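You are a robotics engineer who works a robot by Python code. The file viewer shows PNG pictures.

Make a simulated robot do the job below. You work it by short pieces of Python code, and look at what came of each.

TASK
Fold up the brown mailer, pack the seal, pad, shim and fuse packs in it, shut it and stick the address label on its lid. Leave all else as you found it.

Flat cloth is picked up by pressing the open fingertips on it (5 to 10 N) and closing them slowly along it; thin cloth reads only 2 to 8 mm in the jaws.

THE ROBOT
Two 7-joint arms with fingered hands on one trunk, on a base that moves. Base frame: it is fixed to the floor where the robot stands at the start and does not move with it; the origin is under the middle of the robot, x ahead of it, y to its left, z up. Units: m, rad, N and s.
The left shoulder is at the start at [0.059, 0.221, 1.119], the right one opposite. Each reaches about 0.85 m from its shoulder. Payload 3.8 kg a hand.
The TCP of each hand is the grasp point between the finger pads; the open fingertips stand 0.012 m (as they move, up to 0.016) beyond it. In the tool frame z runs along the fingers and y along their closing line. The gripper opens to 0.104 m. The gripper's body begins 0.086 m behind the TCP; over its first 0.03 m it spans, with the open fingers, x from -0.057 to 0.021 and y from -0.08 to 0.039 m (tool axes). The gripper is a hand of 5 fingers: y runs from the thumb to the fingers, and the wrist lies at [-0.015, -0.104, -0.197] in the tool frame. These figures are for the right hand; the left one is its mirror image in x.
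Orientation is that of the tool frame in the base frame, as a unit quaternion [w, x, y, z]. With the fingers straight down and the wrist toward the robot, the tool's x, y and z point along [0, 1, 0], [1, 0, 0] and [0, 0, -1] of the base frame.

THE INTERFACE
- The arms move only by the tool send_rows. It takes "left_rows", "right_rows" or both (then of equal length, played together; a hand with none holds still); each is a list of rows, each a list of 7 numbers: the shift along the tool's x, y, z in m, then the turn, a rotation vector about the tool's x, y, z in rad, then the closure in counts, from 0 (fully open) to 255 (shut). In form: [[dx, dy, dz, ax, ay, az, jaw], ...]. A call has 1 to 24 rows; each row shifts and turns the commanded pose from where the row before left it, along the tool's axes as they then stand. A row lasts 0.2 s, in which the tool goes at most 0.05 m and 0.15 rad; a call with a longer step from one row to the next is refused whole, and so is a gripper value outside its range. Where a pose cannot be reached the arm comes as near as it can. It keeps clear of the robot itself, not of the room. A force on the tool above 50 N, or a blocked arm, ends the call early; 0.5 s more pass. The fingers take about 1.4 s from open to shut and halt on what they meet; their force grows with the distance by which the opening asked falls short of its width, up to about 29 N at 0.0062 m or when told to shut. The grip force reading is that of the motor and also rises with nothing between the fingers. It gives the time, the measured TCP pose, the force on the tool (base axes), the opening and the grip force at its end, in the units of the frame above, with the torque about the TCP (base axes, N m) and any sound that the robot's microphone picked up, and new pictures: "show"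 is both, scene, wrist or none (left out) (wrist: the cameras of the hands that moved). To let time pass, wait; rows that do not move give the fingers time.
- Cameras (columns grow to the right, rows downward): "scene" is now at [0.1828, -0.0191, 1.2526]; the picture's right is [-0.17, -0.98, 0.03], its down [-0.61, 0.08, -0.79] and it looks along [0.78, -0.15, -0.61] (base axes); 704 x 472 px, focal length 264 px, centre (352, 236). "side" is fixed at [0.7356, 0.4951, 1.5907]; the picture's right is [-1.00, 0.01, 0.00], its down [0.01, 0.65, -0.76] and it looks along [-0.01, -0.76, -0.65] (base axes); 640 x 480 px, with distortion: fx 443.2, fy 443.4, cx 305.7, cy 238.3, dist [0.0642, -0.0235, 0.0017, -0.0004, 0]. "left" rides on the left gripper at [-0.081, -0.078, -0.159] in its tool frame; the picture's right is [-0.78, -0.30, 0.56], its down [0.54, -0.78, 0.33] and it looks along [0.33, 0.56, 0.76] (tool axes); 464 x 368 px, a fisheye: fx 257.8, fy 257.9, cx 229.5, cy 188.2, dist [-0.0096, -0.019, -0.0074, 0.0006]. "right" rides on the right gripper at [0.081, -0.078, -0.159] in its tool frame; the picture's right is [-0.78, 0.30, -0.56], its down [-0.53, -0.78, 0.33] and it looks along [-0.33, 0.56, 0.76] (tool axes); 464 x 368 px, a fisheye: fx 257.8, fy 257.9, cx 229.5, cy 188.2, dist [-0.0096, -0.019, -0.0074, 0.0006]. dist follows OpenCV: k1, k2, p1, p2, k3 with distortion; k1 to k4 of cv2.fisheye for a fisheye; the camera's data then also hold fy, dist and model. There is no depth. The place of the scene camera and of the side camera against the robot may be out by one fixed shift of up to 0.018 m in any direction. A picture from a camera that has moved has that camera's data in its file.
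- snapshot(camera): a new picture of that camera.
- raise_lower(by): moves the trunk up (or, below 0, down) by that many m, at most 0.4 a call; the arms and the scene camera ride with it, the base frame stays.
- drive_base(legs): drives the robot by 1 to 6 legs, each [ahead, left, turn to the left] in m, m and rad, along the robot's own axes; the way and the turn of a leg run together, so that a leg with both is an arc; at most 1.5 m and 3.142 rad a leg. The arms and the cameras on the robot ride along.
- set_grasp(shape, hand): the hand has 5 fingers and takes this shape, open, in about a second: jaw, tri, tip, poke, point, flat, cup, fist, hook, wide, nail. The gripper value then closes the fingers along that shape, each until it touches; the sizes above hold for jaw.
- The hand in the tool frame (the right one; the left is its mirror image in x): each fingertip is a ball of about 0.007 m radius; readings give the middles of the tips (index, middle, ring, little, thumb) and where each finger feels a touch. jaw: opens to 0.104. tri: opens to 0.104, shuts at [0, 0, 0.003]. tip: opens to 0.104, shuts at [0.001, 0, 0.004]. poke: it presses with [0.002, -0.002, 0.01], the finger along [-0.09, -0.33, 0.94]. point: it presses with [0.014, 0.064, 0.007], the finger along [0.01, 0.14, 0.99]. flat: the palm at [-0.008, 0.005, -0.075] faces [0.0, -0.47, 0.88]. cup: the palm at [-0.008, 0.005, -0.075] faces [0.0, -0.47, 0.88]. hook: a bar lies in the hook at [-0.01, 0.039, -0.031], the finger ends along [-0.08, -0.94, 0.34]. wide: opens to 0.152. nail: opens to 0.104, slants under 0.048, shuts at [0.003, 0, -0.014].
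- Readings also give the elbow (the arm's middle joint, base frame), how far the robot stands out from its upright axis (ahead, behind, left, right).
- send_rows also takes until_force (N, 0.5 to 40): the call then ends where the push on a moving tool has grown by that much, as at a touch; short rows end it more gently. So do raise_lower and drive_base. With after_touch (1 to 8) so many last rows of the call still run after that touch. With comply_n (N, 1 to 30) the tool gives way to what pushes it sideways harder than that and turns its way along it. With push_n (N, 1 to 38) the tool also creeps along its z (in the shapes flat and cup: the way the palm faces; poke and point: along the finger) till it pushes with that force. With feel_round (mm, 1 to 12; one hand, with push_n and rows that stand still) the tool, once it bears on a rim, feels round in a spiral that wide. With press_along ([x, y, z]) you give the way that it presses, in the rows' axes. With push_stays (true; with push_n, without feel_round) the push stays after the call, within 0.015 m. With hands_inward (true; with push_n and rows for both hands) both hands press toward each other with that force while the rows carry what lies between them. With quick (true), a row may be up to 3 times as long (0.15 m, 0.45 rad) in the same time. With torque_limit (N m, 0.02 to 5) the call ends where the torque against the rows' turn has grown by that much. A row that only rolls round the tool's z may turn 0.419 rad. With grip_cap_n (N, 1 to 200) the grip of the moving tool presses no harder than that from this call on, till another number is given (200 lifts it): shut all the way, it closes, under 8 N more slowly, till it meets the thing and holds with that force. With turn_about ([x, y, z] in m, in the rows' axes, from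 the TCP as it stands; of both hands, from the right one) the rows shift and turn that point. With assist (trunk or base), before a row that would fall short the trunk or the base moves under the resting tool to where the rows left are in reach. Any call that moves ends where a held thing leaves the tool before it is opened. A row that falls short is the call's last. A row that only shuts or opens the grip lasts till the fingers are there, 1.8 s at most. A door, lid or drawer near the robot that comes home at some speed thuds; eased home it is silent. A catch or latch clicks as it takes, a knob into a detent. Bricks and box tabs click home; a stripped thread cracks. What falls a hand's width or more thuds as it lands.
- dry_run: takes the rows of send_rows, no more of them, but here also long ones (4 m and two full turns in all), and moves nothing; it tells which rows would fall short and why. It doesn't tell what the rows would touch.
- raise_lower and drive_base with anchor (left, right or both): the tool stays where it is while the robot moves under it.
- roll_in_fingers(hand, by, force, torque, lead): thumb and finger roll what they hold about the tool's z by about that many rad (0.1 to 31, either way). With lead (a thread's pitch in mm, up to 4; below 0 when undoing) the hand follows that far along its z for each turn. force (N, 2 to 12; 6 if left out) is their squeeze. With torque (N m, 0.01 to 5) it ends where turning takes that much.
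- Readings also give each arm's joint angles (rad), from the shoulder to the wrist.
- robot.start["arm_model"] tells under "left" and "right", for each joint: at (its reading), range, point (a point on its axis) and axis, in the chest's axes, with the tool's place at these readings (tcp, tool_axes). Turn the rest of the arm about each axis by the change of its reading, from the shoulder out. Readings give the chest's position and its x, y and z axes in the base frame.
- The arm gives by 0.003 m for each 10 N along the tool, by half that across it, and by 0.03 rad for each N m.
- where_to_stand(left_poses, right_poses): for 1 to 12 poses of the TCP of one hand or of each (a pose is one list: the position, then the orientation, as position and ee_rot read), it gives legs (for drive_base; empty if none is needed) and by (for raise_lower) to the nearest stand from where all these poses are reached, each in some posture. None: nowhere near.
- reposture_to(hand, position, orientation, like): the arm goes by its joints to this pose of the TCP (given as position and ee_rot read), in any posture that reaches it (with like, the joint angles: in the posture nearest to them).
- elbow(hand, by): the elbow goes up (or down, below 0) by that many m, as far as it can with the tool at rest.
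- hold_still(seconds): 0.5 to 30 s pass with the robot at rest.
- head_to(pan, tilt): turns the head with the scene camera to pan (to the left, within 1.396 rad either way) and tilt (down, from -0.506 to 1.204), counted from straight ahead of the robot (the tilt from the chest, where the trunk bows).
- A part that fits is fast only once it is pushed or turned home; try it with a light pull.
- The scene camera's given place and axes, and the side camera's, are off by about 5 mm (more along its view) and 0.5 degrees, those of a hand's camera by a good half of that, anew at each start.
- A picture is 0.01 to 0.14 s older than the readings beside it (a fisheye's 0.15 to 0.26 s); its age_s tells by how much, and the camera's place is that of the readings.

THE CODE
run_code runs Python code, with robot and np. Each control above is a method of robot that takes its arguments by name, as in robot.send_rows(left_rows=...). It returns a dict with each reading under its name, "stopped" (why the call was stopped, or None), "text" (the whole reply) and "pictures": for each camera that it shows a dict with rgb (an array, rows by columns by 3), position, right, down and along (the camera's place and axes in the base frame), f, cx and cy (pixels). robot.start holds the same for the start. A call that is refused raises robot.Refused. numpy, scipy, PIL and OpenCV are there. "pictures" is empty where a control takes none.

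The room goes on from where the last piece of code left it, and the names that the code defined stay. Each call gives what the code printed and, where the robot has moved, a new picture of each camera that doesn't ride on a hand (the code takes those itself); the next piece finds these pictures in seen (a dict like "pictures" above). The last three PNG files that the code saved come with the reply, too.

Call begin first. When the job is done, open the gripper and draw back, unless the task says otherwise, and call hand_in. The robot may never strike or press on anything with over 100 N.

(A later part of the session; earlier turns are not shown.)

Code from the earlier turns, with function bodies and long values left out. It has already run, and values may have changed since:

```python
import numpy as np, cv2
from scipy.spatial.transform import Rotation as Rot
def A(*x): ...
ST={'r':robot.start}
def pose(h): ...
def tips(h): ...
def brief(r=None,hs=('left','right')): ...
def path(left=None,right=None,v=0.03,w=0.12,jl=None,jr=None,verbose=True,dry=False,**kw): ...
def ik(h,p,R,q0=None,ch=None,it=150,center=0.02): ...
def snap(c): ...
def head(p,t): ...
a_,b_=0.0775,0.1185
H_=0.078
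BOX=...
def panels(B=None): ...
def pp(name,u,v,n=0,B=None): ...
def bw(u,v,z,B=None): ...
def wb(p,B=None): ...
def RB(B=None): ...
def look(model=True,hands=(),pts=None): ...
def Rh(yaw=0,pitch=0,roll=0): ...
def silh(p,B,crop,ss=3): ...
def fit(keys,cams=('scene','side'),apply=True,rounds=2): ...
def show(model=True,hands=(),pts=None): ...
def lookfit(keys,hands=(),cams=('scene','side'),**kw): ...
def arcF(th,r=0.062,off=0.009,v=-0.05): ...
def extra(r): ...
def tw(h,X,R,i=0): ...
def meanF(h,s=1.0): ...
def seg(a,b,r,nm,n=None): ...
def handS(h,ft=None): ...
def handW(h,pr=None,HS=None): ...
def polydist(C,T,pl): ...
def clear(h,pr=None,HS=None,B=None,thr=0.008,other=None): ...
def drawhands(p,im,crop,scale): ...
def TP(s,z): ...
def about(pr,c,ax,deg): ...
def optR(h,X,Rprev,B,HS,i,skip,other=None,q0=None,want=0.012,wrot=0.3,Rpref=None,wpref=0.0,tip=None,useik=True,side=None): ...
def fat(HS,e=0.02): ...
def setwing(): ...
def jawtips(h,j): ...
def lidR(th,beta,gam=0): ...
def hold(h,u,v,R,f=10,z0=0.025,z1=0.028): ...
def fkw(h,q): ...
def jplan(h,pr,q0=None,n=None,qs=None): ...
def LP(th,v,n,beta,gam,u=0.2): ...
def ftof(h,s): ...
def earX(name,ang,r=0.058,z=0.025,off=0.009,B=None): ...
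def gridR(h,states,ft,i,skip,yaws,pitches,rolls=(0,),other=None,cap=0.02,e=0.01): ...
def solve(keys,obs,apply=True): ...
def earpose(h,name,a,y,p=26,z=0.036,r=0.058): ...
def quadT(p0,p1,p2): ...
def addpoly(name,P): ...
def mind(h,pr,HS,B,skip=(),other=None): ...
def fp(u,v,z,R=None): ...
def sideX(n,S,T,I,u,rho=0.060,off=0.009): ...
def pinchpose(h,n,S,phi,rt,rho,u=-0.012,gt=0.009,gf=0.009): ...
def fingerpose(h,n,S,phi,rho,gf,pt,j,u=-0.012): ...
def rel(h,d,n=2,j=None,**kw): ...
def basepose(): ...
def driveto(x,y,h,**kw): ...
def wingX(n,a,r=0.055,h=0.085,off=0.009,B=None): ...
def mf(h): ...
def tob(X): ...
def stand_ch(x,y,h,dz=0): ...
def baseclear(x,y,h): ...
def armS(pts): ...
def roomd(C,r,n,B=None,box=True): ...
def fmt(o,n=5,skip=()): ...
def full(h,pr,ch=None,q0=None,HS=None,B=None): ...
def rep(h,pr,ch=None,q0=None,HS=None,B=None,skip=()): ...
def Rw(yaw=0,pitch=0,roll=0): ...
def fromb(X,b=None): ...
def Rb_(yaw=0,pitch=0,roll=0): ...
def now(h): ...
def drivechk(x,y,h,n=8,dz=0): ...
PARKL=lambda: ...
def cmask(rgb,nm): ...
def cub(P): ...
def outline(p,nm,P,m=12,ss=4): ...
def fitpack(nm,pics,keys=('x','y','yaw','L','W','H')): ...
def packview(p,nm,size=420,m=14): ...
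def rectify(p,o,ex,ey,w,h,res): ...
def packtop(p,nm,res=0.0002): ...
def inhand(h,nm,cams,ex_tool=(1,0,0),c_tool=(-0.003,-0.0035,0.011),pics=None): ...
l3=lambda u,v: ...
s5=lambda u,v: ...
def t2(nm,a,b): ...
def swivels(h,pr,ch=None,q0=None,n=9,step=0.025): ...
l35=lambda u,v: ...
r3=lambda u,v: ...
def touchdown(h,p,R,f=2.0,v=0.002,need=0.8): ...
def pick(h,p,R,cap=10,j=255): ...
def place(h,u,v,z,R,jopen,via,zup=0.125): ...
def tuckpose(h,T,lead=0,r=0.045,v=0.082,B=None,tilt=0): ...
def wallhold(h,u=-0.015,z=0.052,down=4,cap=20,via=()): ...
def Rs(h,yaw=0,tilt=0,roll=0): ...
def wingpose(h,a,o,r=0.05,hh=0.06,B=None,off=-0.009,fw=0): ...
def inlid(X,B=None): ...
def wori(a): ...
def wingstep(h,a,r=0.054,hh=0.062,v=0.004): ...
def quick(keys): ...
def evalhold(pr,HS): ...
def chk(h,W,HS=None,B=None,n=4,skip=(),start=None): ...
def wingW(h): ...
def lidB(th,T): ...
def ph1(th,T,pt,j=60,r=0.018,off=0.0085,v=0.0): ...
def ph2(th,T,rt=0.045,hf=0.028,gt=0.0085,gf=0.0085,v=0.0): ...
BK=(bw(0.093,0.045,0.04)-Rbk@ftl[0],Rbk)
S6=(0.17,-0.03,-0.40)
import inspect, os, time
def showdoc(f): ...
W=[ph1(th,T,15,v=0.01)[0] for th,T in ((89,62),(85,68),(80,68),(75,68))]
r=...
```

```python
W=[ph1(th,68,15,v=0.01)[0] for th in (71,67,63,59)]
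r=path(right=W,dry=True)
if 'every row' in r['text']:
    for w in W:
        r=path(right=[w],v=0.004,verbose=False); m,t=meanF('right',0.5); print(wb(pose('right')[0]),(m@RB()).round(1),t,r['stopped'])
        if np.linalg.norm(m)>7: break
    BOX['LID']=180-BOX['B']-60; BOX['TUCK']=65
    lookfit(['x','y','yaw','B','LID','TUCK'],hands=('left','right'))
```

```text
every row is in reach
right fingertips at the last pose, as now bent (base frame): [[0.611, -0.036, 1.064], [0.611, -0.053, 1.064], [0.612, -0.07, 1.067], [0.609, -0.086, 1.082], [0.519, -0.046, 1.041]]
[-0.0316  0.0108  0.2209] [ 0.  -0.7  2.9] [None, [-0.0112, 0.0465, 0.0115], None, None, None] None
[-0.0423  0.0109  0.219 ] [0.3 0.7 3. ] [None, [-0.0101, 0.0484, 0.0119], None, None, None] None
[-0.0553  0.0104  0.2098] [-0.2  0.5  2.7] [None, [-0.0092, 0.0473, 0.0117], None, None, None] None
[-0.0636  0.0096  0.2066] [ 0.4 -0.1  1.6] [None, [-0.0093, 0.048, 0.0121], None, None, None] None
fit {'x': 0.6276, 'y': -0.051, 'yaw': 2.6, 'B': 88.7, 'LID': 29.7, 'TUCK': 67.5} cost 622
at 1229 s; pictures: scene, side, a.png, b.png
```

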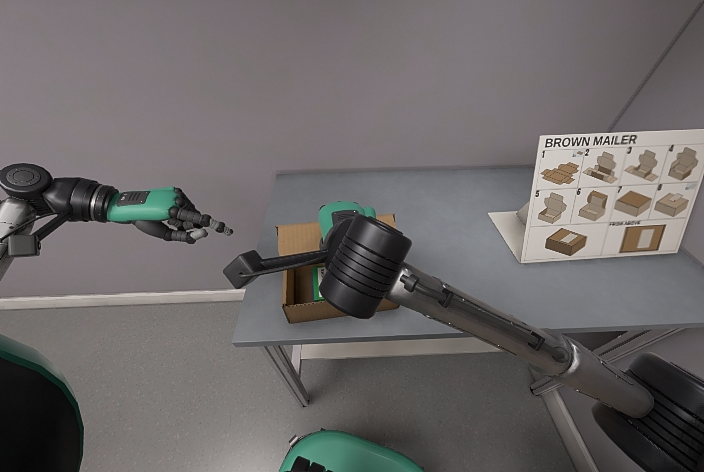

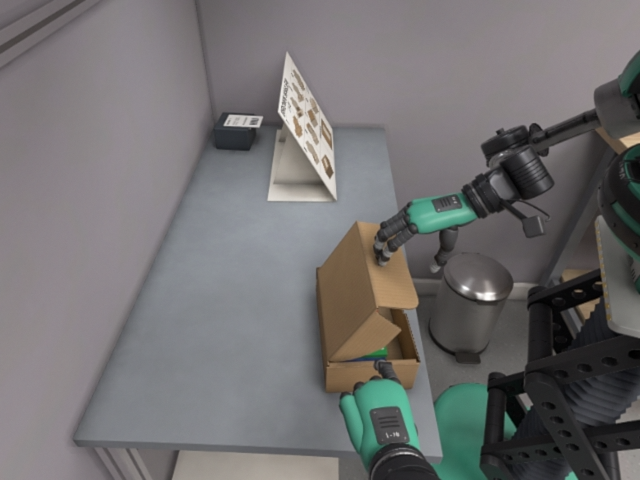

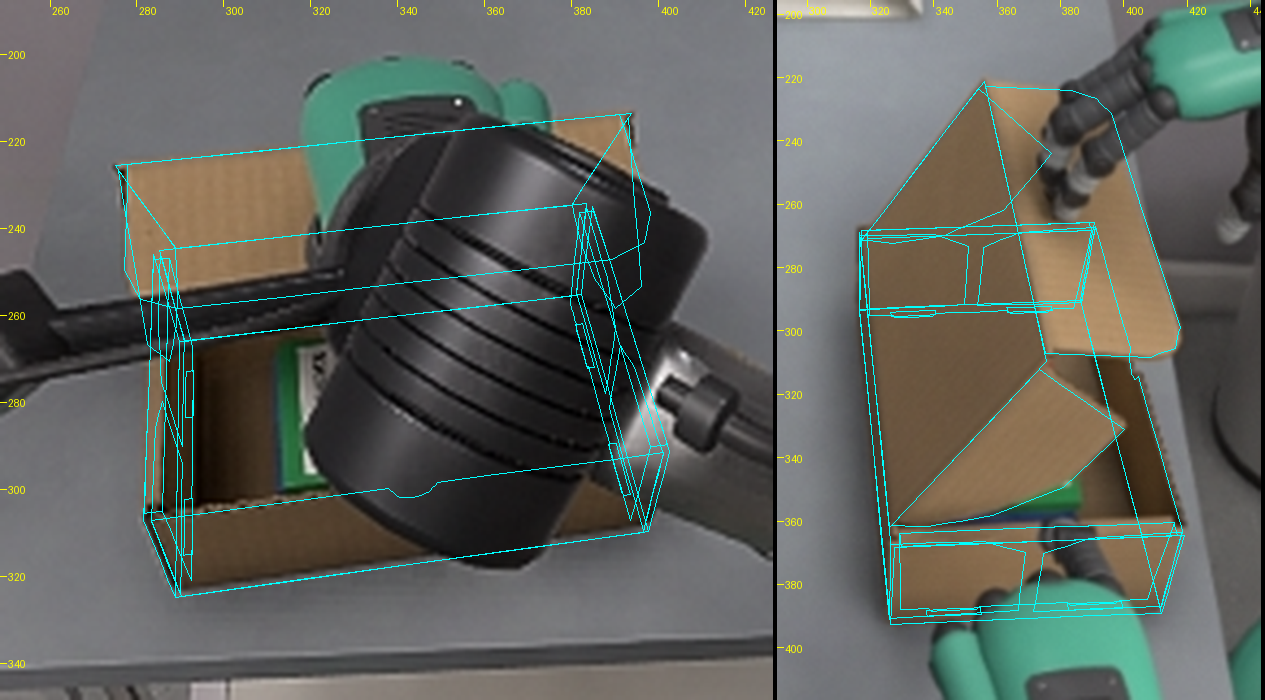

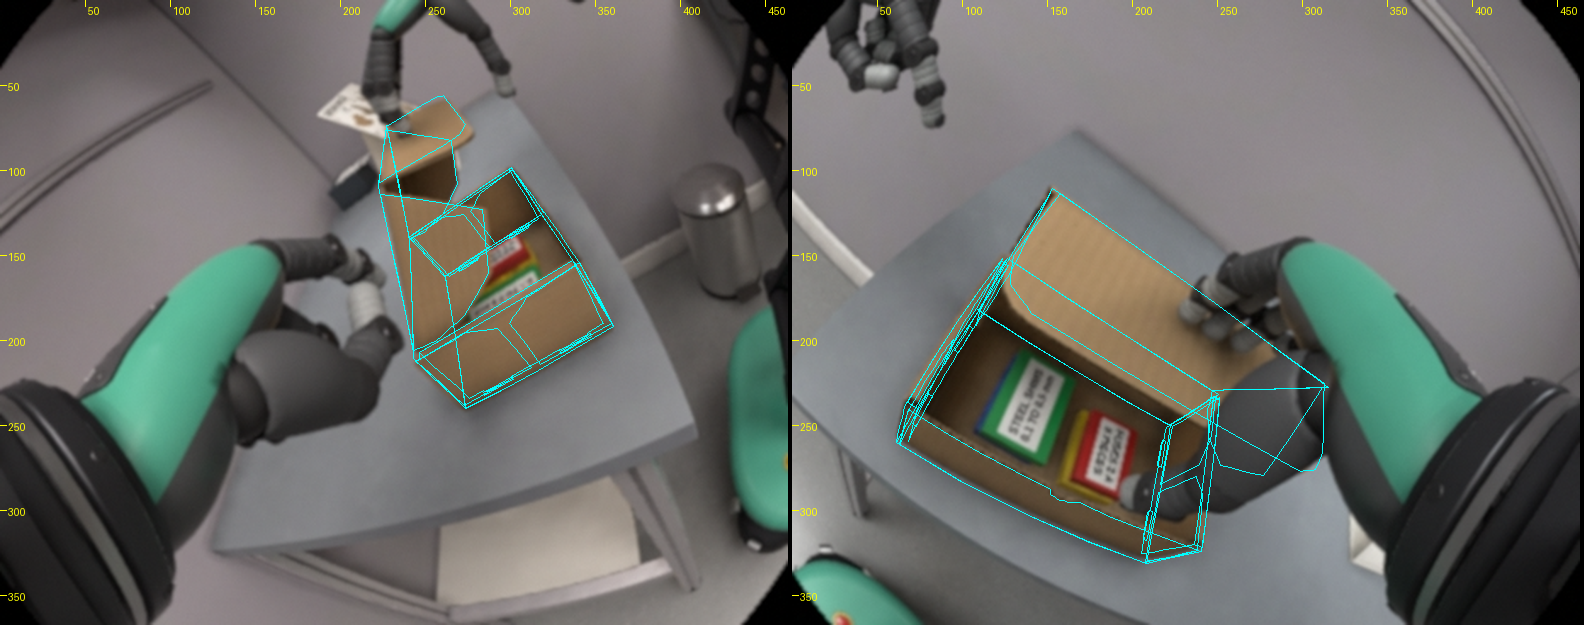

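```python
W=[ph1(th,68,15,v=0.01)[0] for th in (55,50,45,40)]
r=path(right=W,dry=True)
if 'every row' in r['text']:
    for w in W:
        r=path(right=[w],v=0.004,verbose=False); m,t=meanF('right',0.5); print(wb(pose('right')[0]),(m@RB()).round(1),t,r['stopped'])
        if np.linalg.norm(m)>7: break
    BOX['LID']=180-BOX['B']-41; BOX['TUCK']=65
    lookfit(['x','y','yaw','B','LID','TUCK'],hands=('left','right'))
```

```text
every row is in reach
right fingertips at the last pose, as now bent (base frame): [[0.572, -0.039, 1.023], [0.573, -0.056, 1.023], [0.574, -0.073, 1.026], [0.571, -0.088, 1.042], [0.481, -0.049, 0.999]]
[-0.0733  0.0079  0.1983] [-1.2 -1.3  3.3] [None, [-0.009, 0.0465, 0.0121], None, None, None] None
[-0.0827  0.012   0.1863] [-1.3 -0.3  3.3] [None, [-0.0077, 0.047, 0.012], None, None, None] None
[-0.0917  0.0111  0.1772] [-1.2  0.7  3. ] [None, [-0.0086, 0.0476, 0.0124], None, None, None] None
[-0.103   0.0067  0.1659] [-0.3  0.4  2. ] [[0.0101, 0.0513, 0.0115], None, None, None, None] None
fit {'x': 0.6275, 'y': -0.0519, 'yaw': 2.8, 'B': 89.1, 'LID': 47.3, 'TUCK': 74.0} cost 162
at 1236 s; pictures: scene, side, a.png, b.png
```

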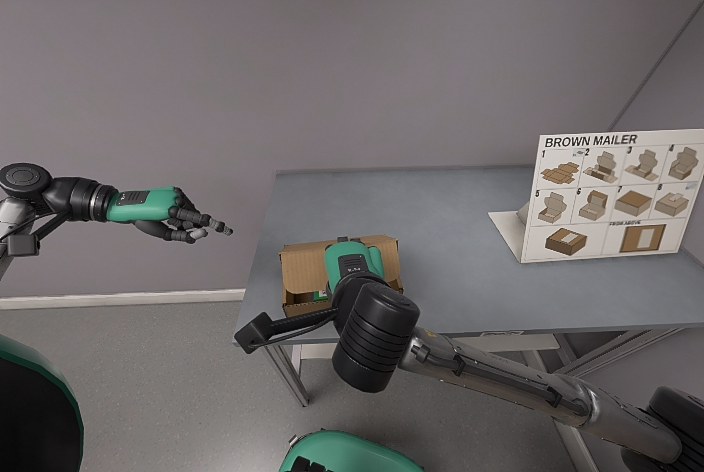

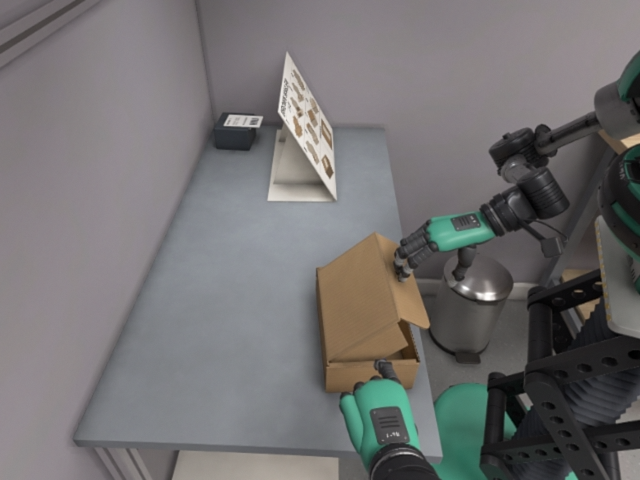

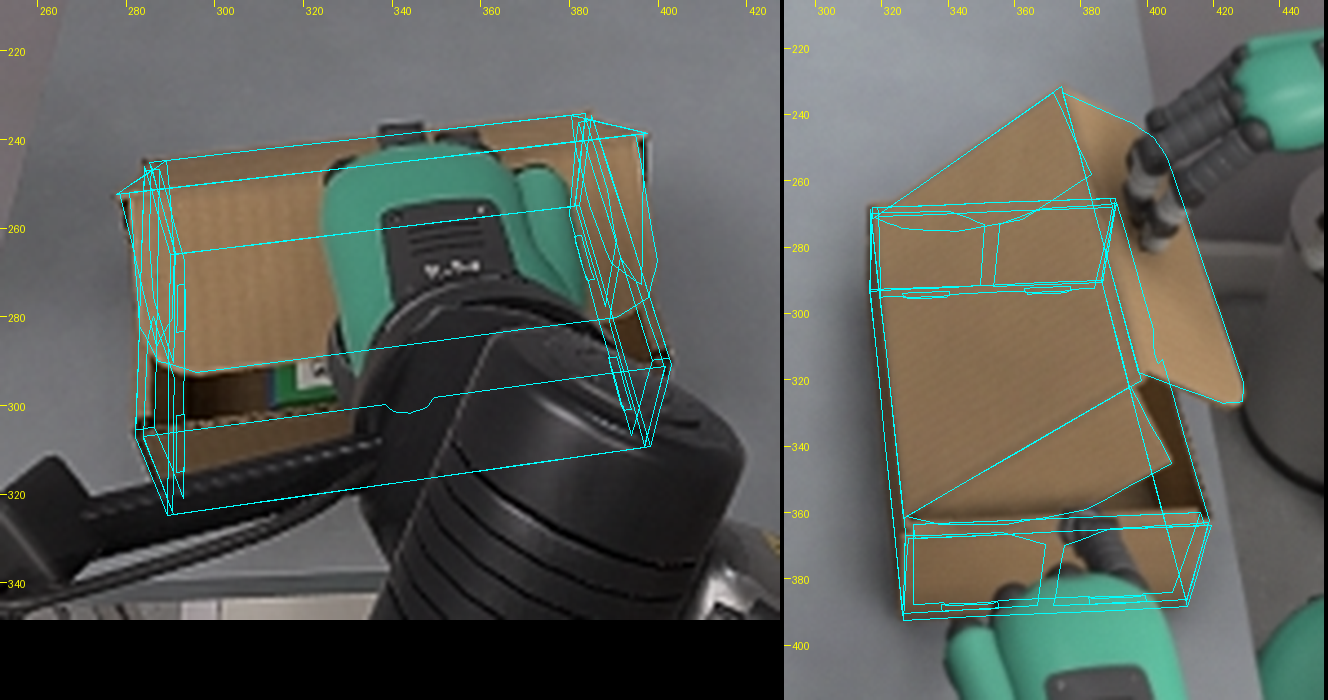

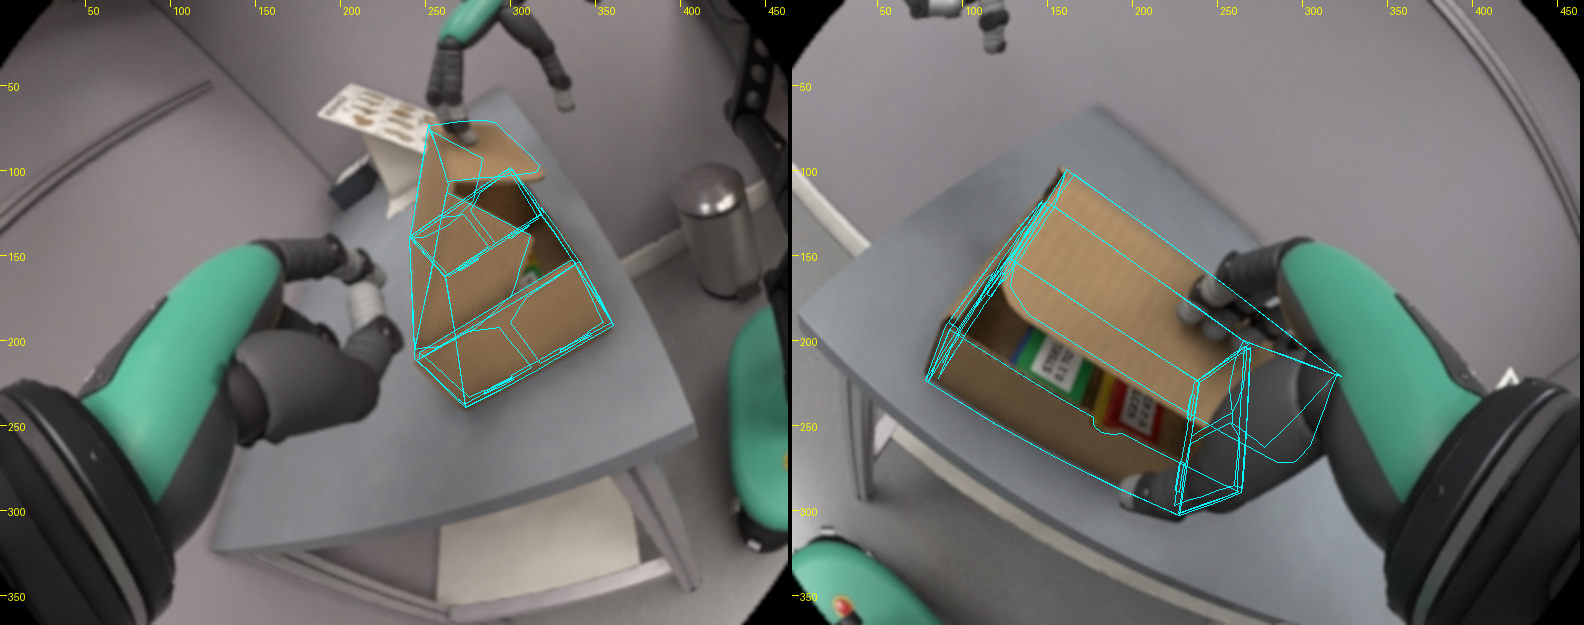

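```python
def intuck(X,B=None):
    L=(np.linalg.inv(panels(B)['TUCK'][0])@np.r_[X,1])[:3]; return A(L[0]-a_-H_-0.15,L[1],L[2])
print([intuck(t).round(4) for t in tips('right')[:3]])
W=[ph1(th,T,15,v=0.01,r=0.024)[0] for th,T in ((39,75),(35,76),(31,77))]
print([wb(w[0]) for w in W])
r=path(right=W,dry=True)
if 'every row' in r['text']:
    for w in W:
        r=path(right=[w],v=0.004,verbose=False); m,t=meanF('right',0.5); print(wb(pose('right')[0]),(m@RB()).round(1),t,r['stopped'])
        if np.linalg.norm(m)>7: break
    BOX['LID']=180-BOX['B']-32; BOX['TUCK']=77
    lookfit(['x','y','yaw','B','LID','TUCK'],hands=('left','right'))
    print([intuck(t).round(4) for t in tips('right')[:3]])
```

```text
[array([ 0.0284,  0.0141, -0.0062]), array([ 0.0275, -0.002 , -0.0053]), array([ 0.026 , -0.0201, -0.0081])]
[array([-0.1086,  0.01  ,  0.1576]), array([-0.1141,  0.01  ,  0.1471]), array([-0.1189,  0.01  ,  0.1363])]
every row is in reach
right fingertips at the last pose, as now bent (base frame): [[0.554, -0.038, 0.994], [0.555, -0.054, 0.994], [0.556, -0.072, 0.997], [0.553, -0.088, 1.013], [0.463, -0.049, 0.971]]
[-0.1093  0.0102  0.1559] [-1.2 -0.7  1.9] [[0.0102, 0.051, 0.011], None, None, None, None] None
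[-0.1132  0.0113  0.1492] [-1.   0.8  1.6] [[0.0098, 0.0497, 0.0114], None, None, None, None] None
[-0.1184  0.0102  0.137 ] [-0.9 -0.1  1.6] [[0.0099, 0.0505, 0.0109], None, None, None, None] None
fit {'x': 0.6316, 'y': -0.052, 'yaw': 2.6, 'B': 89.8, 'LID': 57.0, 'TUCK': 74.9} cost 134
[array([ 0.0318,  0.0167, -0.0066]), array([ 0.0321, -0.0012, -0.0064]), array([ 0.0301, -0.0176, -0.0086])]
at 1241 s; pictures: scene, side, a.png, b.png
```

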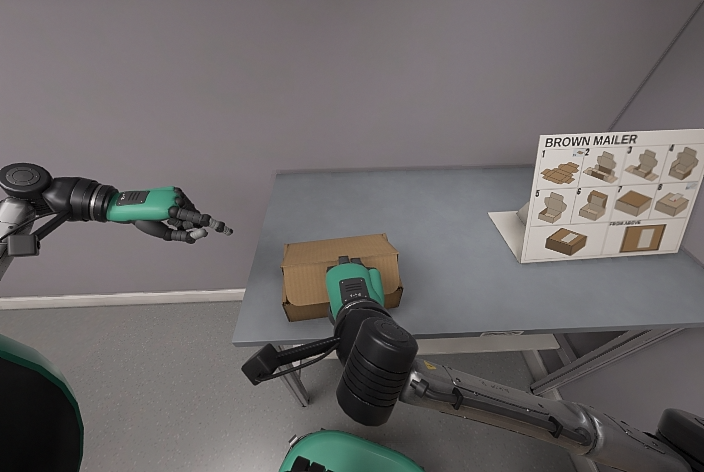

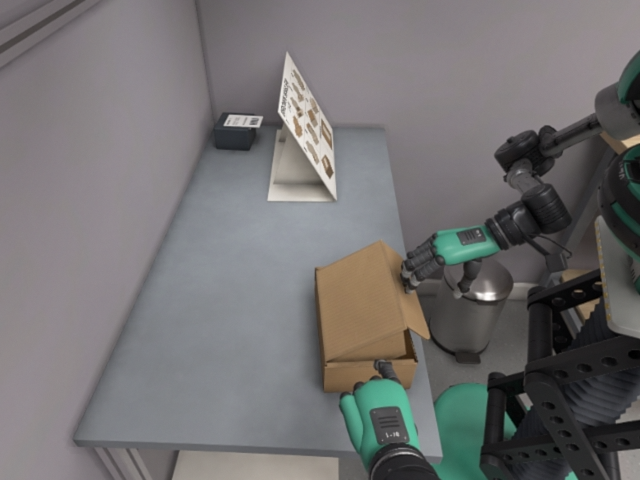

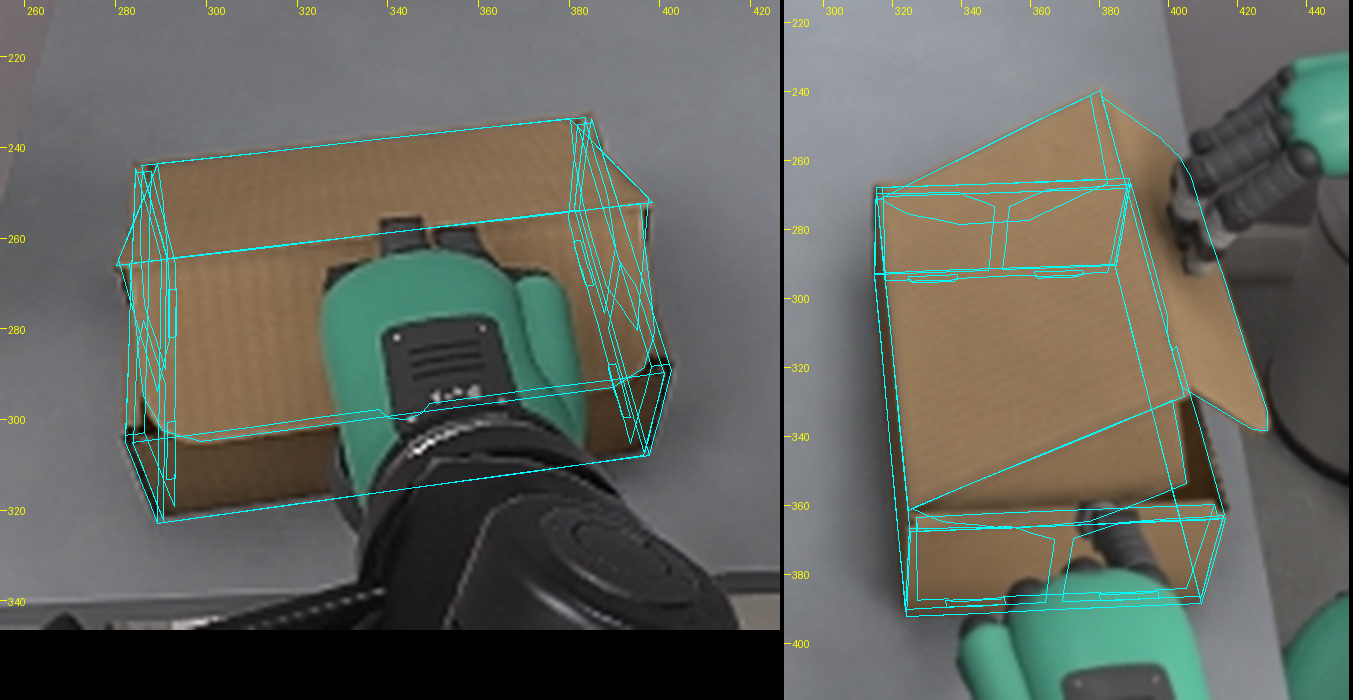

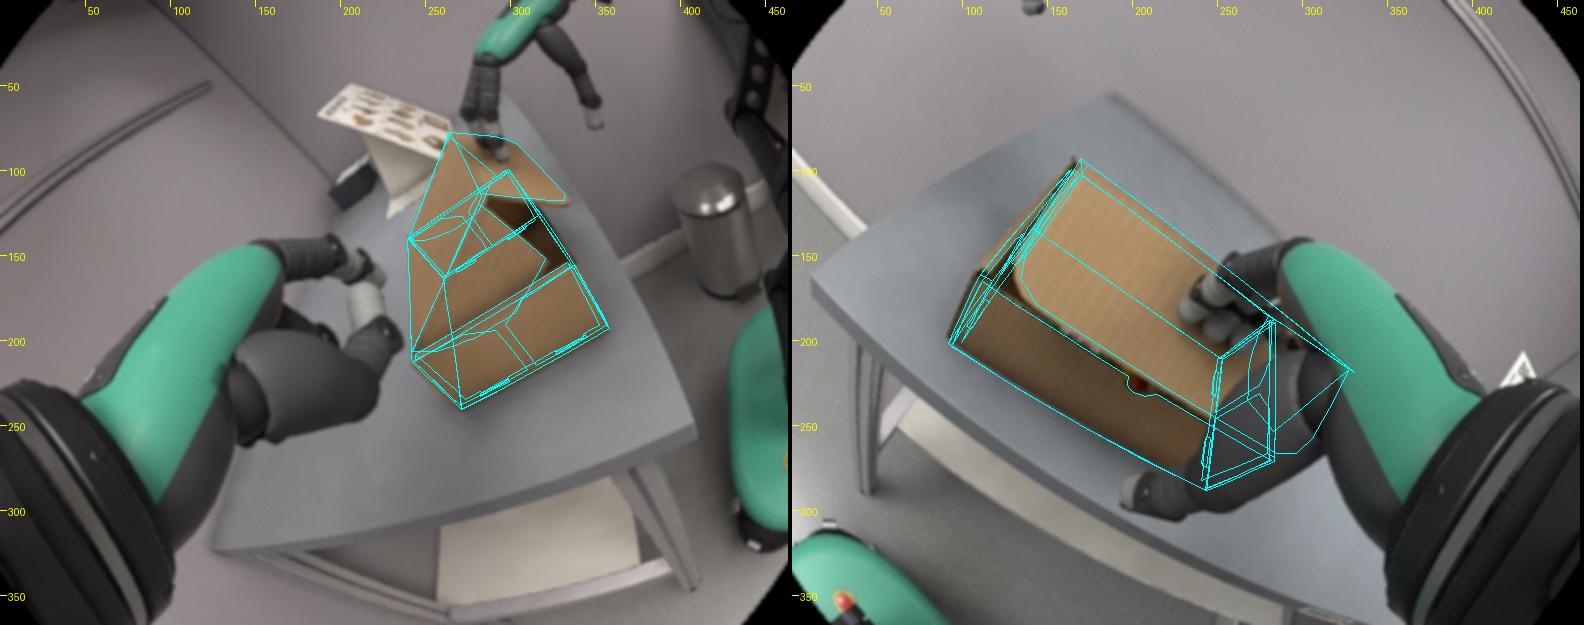

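```python
W=[ph1(th,T,15,v=0.01,r=0.03)[0] for th,T in ((40,70),(48,64),(56,60),(62,56))]+[ph1(64,56,15,v=0.01,r=0.03,off=0.025)[0]]
print([wb(w[0]) for w in W])
r=path(right=W,dry=True)
if 'every row' in r['text']:
    for w in W:
        r=path(right=[w],v=0.008,verbose=False); m,t=meanF('right',0.5); print(wb(pose('right')[0]),(m@RB()).round(1),t,r['stopped'])
    BOX['LID']=180-BOX['B']-58; BOX['TUCK']=62
    lookfit(['x','y','yaw','B','LID','TUCK'],hands=('left','right'))
    print([intuck(t).round(4) for t in tips('right')[:3]])
```

```text
[array([-0.1137,  0.01  ,  0.1592]), array([-0.1001,  0.01  ,  0.1818]), array([-0.0829,  0.01  ,  0.2012]), array([-0.0679,  0.01  ,  0.2145]), array([-0.0605,  0.01  ,  0.2342])]
every row is in reach
right fingertips at the last pose, as now bent (base frame): [[0.617, -0.038, 1.09], [0.618, -0.055, 1.09], [0.619, -0.072, 1.093], [0.616, -0.087, 1.109], [0.526, -0.048, 1.067]]
[-0.1129  0.0102  0.1573] [-1.1  0.6  0.9] [[0.0098, 0.0518, 0.0108], None, None, None, None] None
[-0.1029  0.0082  0.1806] [-0.  -0.1  0. ] None None
[-0.0808  0.0118  0.2008] [-0.2  0.3 -0.1] None None
[-0.0679  0.0105  0.2151] [ 0.4  0.2 -0. ] None None
[-0.0596  0.008   0.2356] [-0.3  0.2  0.1] None None
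fit {'x': 0.6327, 'y': -0.0517, 'yaw': 2.9, 'B': 90.5, 'LID': 39.1, 'TUCK': 62.5} cost 648
[array([-0.0147,  0.0137, -0.0465]), array([-0.0149, -0.0037, -0.048 ]), array([-0.0151, -0.0202, -0.0494])]
at 1249 s; pictures: scene, side, a.png, b.png
```

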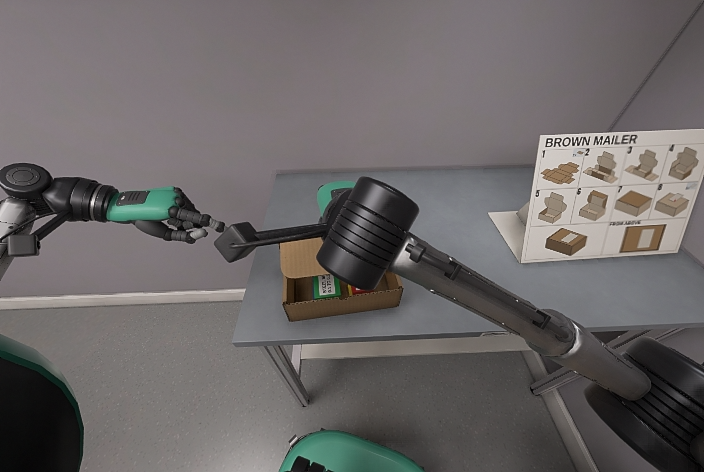

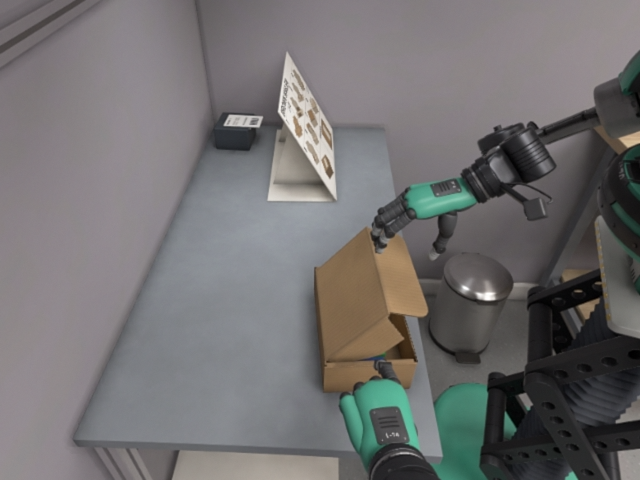

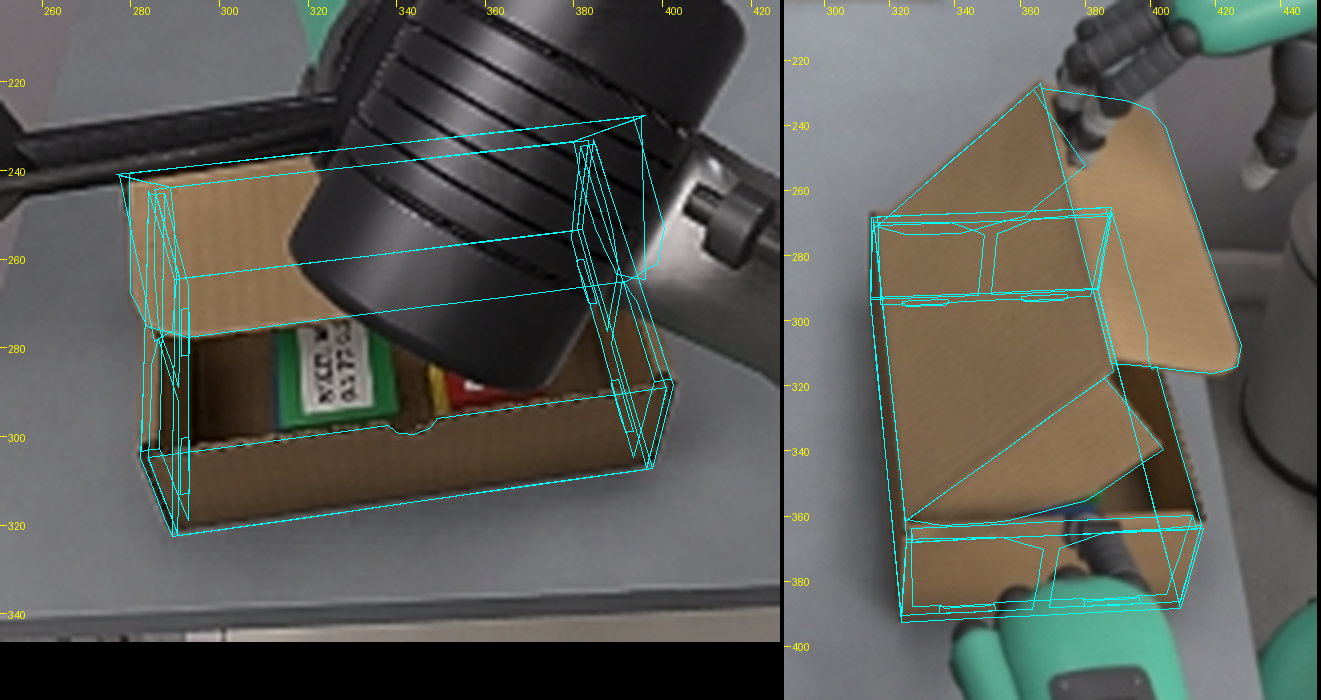

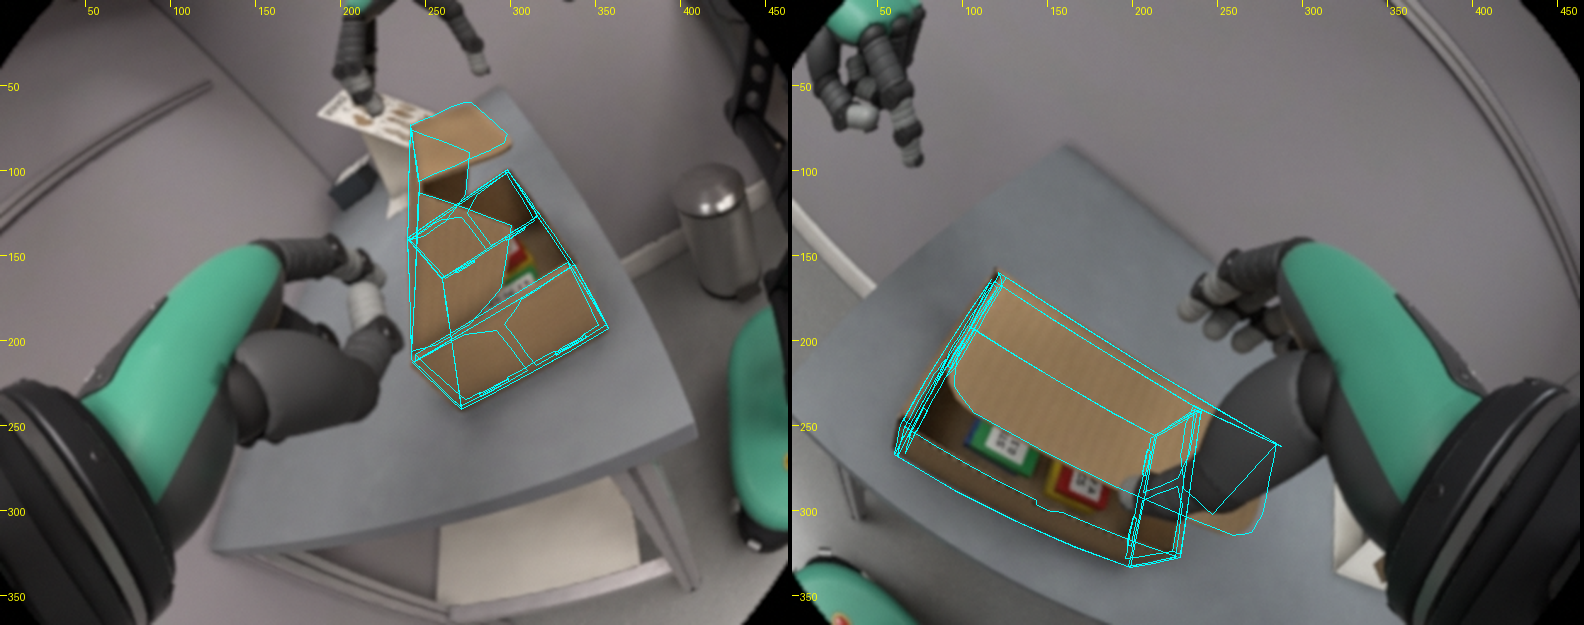

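```python
seqs=((50,62),(46,75),(40,90),(34,104),(28,104),(22,104),(16,100))
for v in (0.01,0.04):
    q=None
    for th,T in seqs:
        (P,R,j),B,HS,pt=ph2(th,T,v=v)
        q,e,a,m,pts=ik('right',P,R,q0=q)
        tipw=wb(pp('TUCK',a_+H_+0.15+0.072,0,0,B))
        print(v,th,T,'pitch %.0f j %d'%(pt,j),wb(P).round(3),'e %.3f m %.2f'%(e,m),q.round(2),'tip',tipw.round(3),'\n     ',clear('right',(P,R),HS,B,thr=0.006))
print(wb(BK[0]), wb(BK[0]+BK[1]@A(ST['r']['left_fingertips'][0])))
```

```text
0.01 50 62 pitch -12 j 116 [-0.03   0.01   0.188] e 0.000 m 0.47 [ 1.47  0.07 -1.52  1.6   1.05 -1.41  1.1 ] tip [-0.09  -0.     0.179] 
      LID:idx3 -3,mid3 -2,ring3 1 | TUCK:thumb3 -1 | other:palm-idx2 159
0.01 46 75 pitch 0 j 123 [-0.036  0.01   0.175] e 0.000 m 0.55 [ 1.43  0.15 -1.6   1.81  0.78 -1.35  1.29] tip [-0.09  -0.     0.152] 
      LID:idx3 -3,mid3 -2,ring3 1 | TUCK:thumb3 -1 | other:palm-idx2 159
0.01 40 90 pitch 16 j 133 [-0.043  0.01   0.158] e 0.000 m 0.54 [ 1.13  0.23 -1.54  1.97  0.24 -1.39  1.3 ] tip [-0.084  0.     0.121] 
      LID:idx3 -3,mid3 -2,ring3 0 | TUCK:thumb3 -1 | other:idx1-idx2 161
0.01 34 104 pitch 31 j 146 [-0.046  0.01   0.141] e 0.000 m 0.49 [ 0.66  0.27 -1.39  2.02 -0.36 -1.24  1.15] tip [-0.072 -0.     0.096] 
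      LID:idx3 -2,mid3 -2,ring3 0 | TUCK:thumb3 -1 | other:idx1-idx3 164
0.01 28 104 pitch 37 j 146 [-0.052  0.01   0.128] e 0.000 m 0.51 [ 0.39  0.27 -1.27  2.   -0.63 -1.06  1.08] tip [-0.073 -0.     0.08 ] 
      LID:idx3 -2,mid3 -2,ring3 0 | TUCK:thumb3 -1 | other:idx1-idx3 167
0.01 22 104 pitch 43 j 146 [-0.056  0.01   0.114] e 0.000 m 0.56 [ 0.24  0.27 -1.21  1.96 -0.88 -0.9   1.16] tip [-0.072  0.     0.064] 
      F:thumb3 5 | LID:idx3 -2,mid3 -2,ring3 0 | TUCK:thumb3 -1 | other:idx1-idx3 171
0.01 16 100 pitch 46 j 142 [-0.061  0.01   0.101] e 0.000 m 0.60 [ 0.16  0.27 -1.19  1.91 -1.05 -0.81  1.27] tip [-0.075  0.     0.049] 
      F:thumb3 -6 | LID:idx3 -2,mid3 -2,ring3 0 | TUCK:thumb3 -1 | other:idx1-idx3 175
0.04 50 62 pitch -12 j 116 [-0.03   0.04   0.188] e 0.000 m 0.38 [ 1.48 -0.02 -1.54  1.55  1.06 -1.41  1.14] tip [-0.09  -0.     0.179] 
      LID:idx3 -3,mid3 -2,ring3 1 | TUCK:thumb3 -1 | other:palm-idx2 130
0.04 46 75 pitch 0 j 123 [-0.036  0.04   0.175] e 0.000 m 0.46 [ 1.44  0.06 -1.61  1.75  0.78 -1.36  1.33] tip [-0.09  -0.     0.152] 
      LID:idx3 -3,mid3 -2,ring3 1 | TUCK:thumb3 -1 | other:idx1-idx2 130
0.04 40 90 pitch 16 j 133 [-0.043  0.04   0.158] e 0.000 m 0.53 [ 1.14  0.13 -1.57  1.92  0.23 -1.43  1.34] tip [-0.084  0.     0.121] 
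      LID:idx3 -3,mid3 -2,ring3 0 | TUCK:thumb3 -1 | other:idx1-idx2 132
0.04 34 104 pitch 31 j 146 [-0.046  0.04   0.141] e 0.000 m 0.55 [ 0.65  0.18 -1.42  1.96 -0.4  -1.28  1.15] tip [-0.072 -0.     0.096] 
      LID:idx3 -2,mid3 -2,ring3 0 | TUCK:thumb3 -1 | other:idx1-idx3 135
0.04 28 104 pitch 37 j 146 [-0.052  0.04   0.128] e 0.000 m 0.57 [ 0.38  0.18 -1.3   1.95 -0.68 -1.09  1.08] tip [-0.073 -0.     0.08 ] 
      LID:idx3 -2,mid3 -2,ring3 0 | TUCK:thumb3 -1 | other:idx1-idx3 138
0.04 22 104 pitch 43 j 146 [-0.056  0.04   0.114] e 0.000 m 0.59 [ 0.24  0.19 -1.26  1.9  -0.92 -0.94  1.17] tip [-0.072  0.     0.064] 
      F:thumb3 5 | LID:idx3 -2,mid3 -2,ring3 0 | TUCK:thumb3 -1 | other:idx1-idx3 143
0.04 16 100 pitch 46 j 142 [-0.061  0.04   0.101] e 0.000 m 0.59 [ 0.17  0.19 -1.24  1.86 -1.09 -0.86  1.27] tip [-0.075  0.     0.049] 
      F:thumb3 -6 | LID:idx3 -2,mid3 -2,ring3 0 | TUCK:thumb3 -1 | other:idx1-idx3 148
[0.1002 0.1039 0.0129] [0.0882 0.0458 0.036 ]
at 1249 s; pictures: none, as the robot has not moved
```

```python
Rbk=Rh(-92,20,-10)
ftl=A(ST['r']['left_fingertips'][0]); print(ftl)
def bk(u,v,z): return (bw(u,v,z)-Rbk@ftl,Rbk)
print(wb(pose('left')[0]),wb(tips('left')[0]), np.degrees(np.linalg.norm(Rot.from_matrix(pose('left')[1].T@Rbk).as_rotvec())))
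WL_=[bk(0.11,0.16,0.16),bk(0.115,0.045,0.08),bk(0.10,0.04,0.04),bk(0.0885,0.04,0.04)]
chk('left',WL_[:3]); print(clear('left',WL_[-1],thr=0.012))
q=None
for w in WL_: q=rep('left',w,q0=q)
r=path(left=WL_,dry=True)
```

```text
[-0.0131  0.0623  0.0002]
[0.0258 0.2534 0.1693] [0.0161 0.1961 0.1952] 12.529337605730944
closest: [('B', 11, 2), ('eBL', 15, 2), ('SL', 16, 2), ('IL', 18, 2), ('LID', 19, 2)]
B:thumb2 0,thumb3 1,idx3 2 | LID:idx2 10,idx1 11 | eBL:thumb2 5,thumb1 8,thumb3 11 | SL:thumb2 5,thumb1 6 | IL:thumb2 7,thumb3 10 | other:palm-idx3 179
e 0.000 a 0.0 m 0.44 q [ 0.43  0.98 -0.15  1.13  1.96 -1.57 -1.33] elb [0.45 0.35 1.14] 
    hand: WL/idx3 83, LID/idx3 83, SL/idx3 87, B/idx3 88, IL/idx3 92, TUCK/idx2 135 
    arm: 
e 0.000 a 0.0 m 0.60 q [ 0.54  0.71 -0.29  1.04  1.77 -1.41 -1.34] elb [0.47 0.28 1.1 ] 
    hand: B/thumb2 27, LID/thumb2 27, WL/thumb2 28, SL/thumb2 29, IL/thumb2 30, table/id 
    arm: 
e 0.000 a 0.0 m 0.63 q [ 0.48  0.66 -0.26  1.01  1.73 -1.38 -1.41] elb [0.46 0.28 1.08] 
    hand: B/thumb2 11, SL/thumb2 16, IL/thumb2 18, LID/idx2 20, WL/thumb1 26, table/idx3 
    arm: SL/fore 144, B/fore 147, WL/fore 147, LID/fore 147
e 0.000 a 0.0 m 0.65 q [ 0.42  0.67 -0.24  1.08  1.73 -1.36 -1.38] elb [0.45 0.28 1.08] 
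    hand: B/thumb2 0, SL/thumb2 5, IL/thumb2 7, LID/idx2 9, WL/thumb1 18, base/idx3 30,  
    arm: SL/fore 142, B/fore 144, WL/fore 146, LID/fore 146, IL/fore 149
every row is in reach
left fingertips at the last pose, as now bent (base frame): [[0.721, -0.007, 0.891], [0.748, 0.077, 0.917], [0.763, 0.083, 0.919], [0.776, 0.084, 0.92], [0.718, 0.031, 0.907]]
at 1249 s; pictures: scene, side
```

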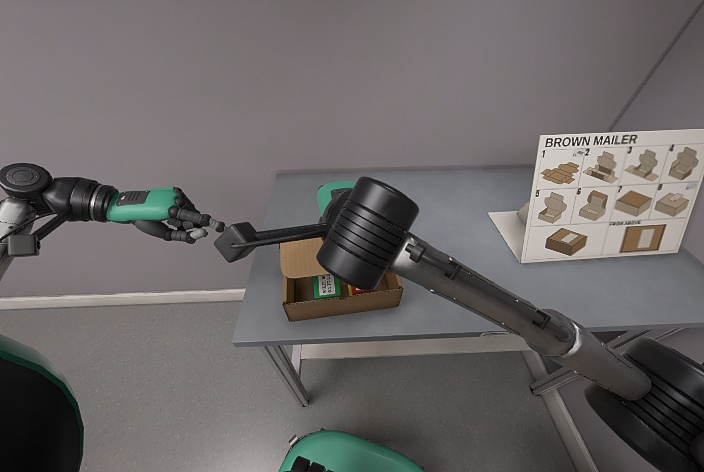

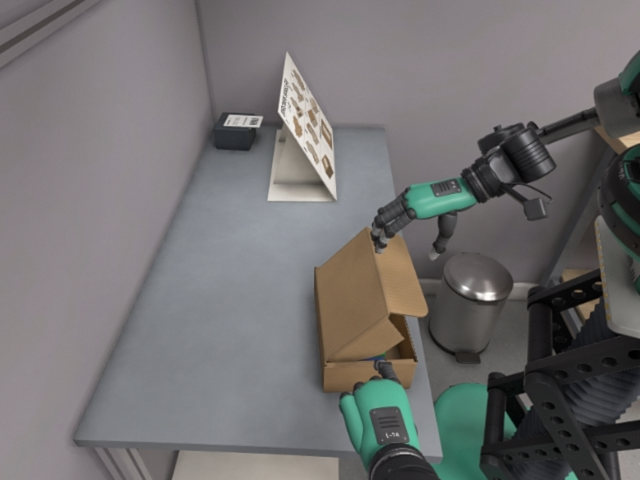

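```python
WL_=[bk(0.11,0.16,0.16),bk(0.12,0.015,0.08),bk(0.10,0.01,0.04),bk(0.0895,0.01,0.04)]
c=chk('left',WL_[:3]); print(clear('left',WL_[-1],thr=0.012))
r=path(left=WL_,dry=True)
if c>0.004 and 'every row' in r['text']:
    path(left=WL_[:2],v=0.025,verbose=False); path(left=WL_[2:3],v=0.015,verbose=False); path(left=WL_[3:],v=0.004)
    print(meanF('left',0.5))
    lookfit(['x','y','yaw','LID','TUCK'],hands=('left','right'))
    print(clear('left',thr=0.012))
```

```text
closest: [('B', 11, 2), ('LID', 19, 2), ('eBL', 20, 2), ('SL', 21, 2), ('WL', 21, 2)]
B:thumb2 1,thumb3 2,idx3 3 | LID:thumb1 10,idx2 11,idx1 12 | WL:thumb1 12 | eBL:thumb1 11 | other:palm-idx3 168
every row is in reach
left fingertips at the last pose, as now bent (base frame): [[0.723, -0.037, 0.891], [0.75, 0.048, 0.917], [0.765, 0.053, 0.919], [0.778, 0.054, 0.92], [0.72, 0.001, 0.907]]
L [0.7299 0.0217 0.8664] err [ 0.      0.0001 -0.0015] ang 0.5 F [-0.4, 0.0, 0.5] gap 0.0958 gf 0.0
(array([-0.02, -0.06, -0.15]), None)
fit {'x': 0.6327, 'y': -0.0517, 'yaw': 2.9, 'LID': 39.1, 'TUCK': 62.5} cost 652
B:thumb2 1,thumb3 2,idx3 3 | LID:thumb1 10,idx2 12,idx1 12 | eBL:thumb1 11 | SL:thumb1 12 | other:palm-idx3 170
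at 1255 s; pictures: scene, side, a.png, b.png
```

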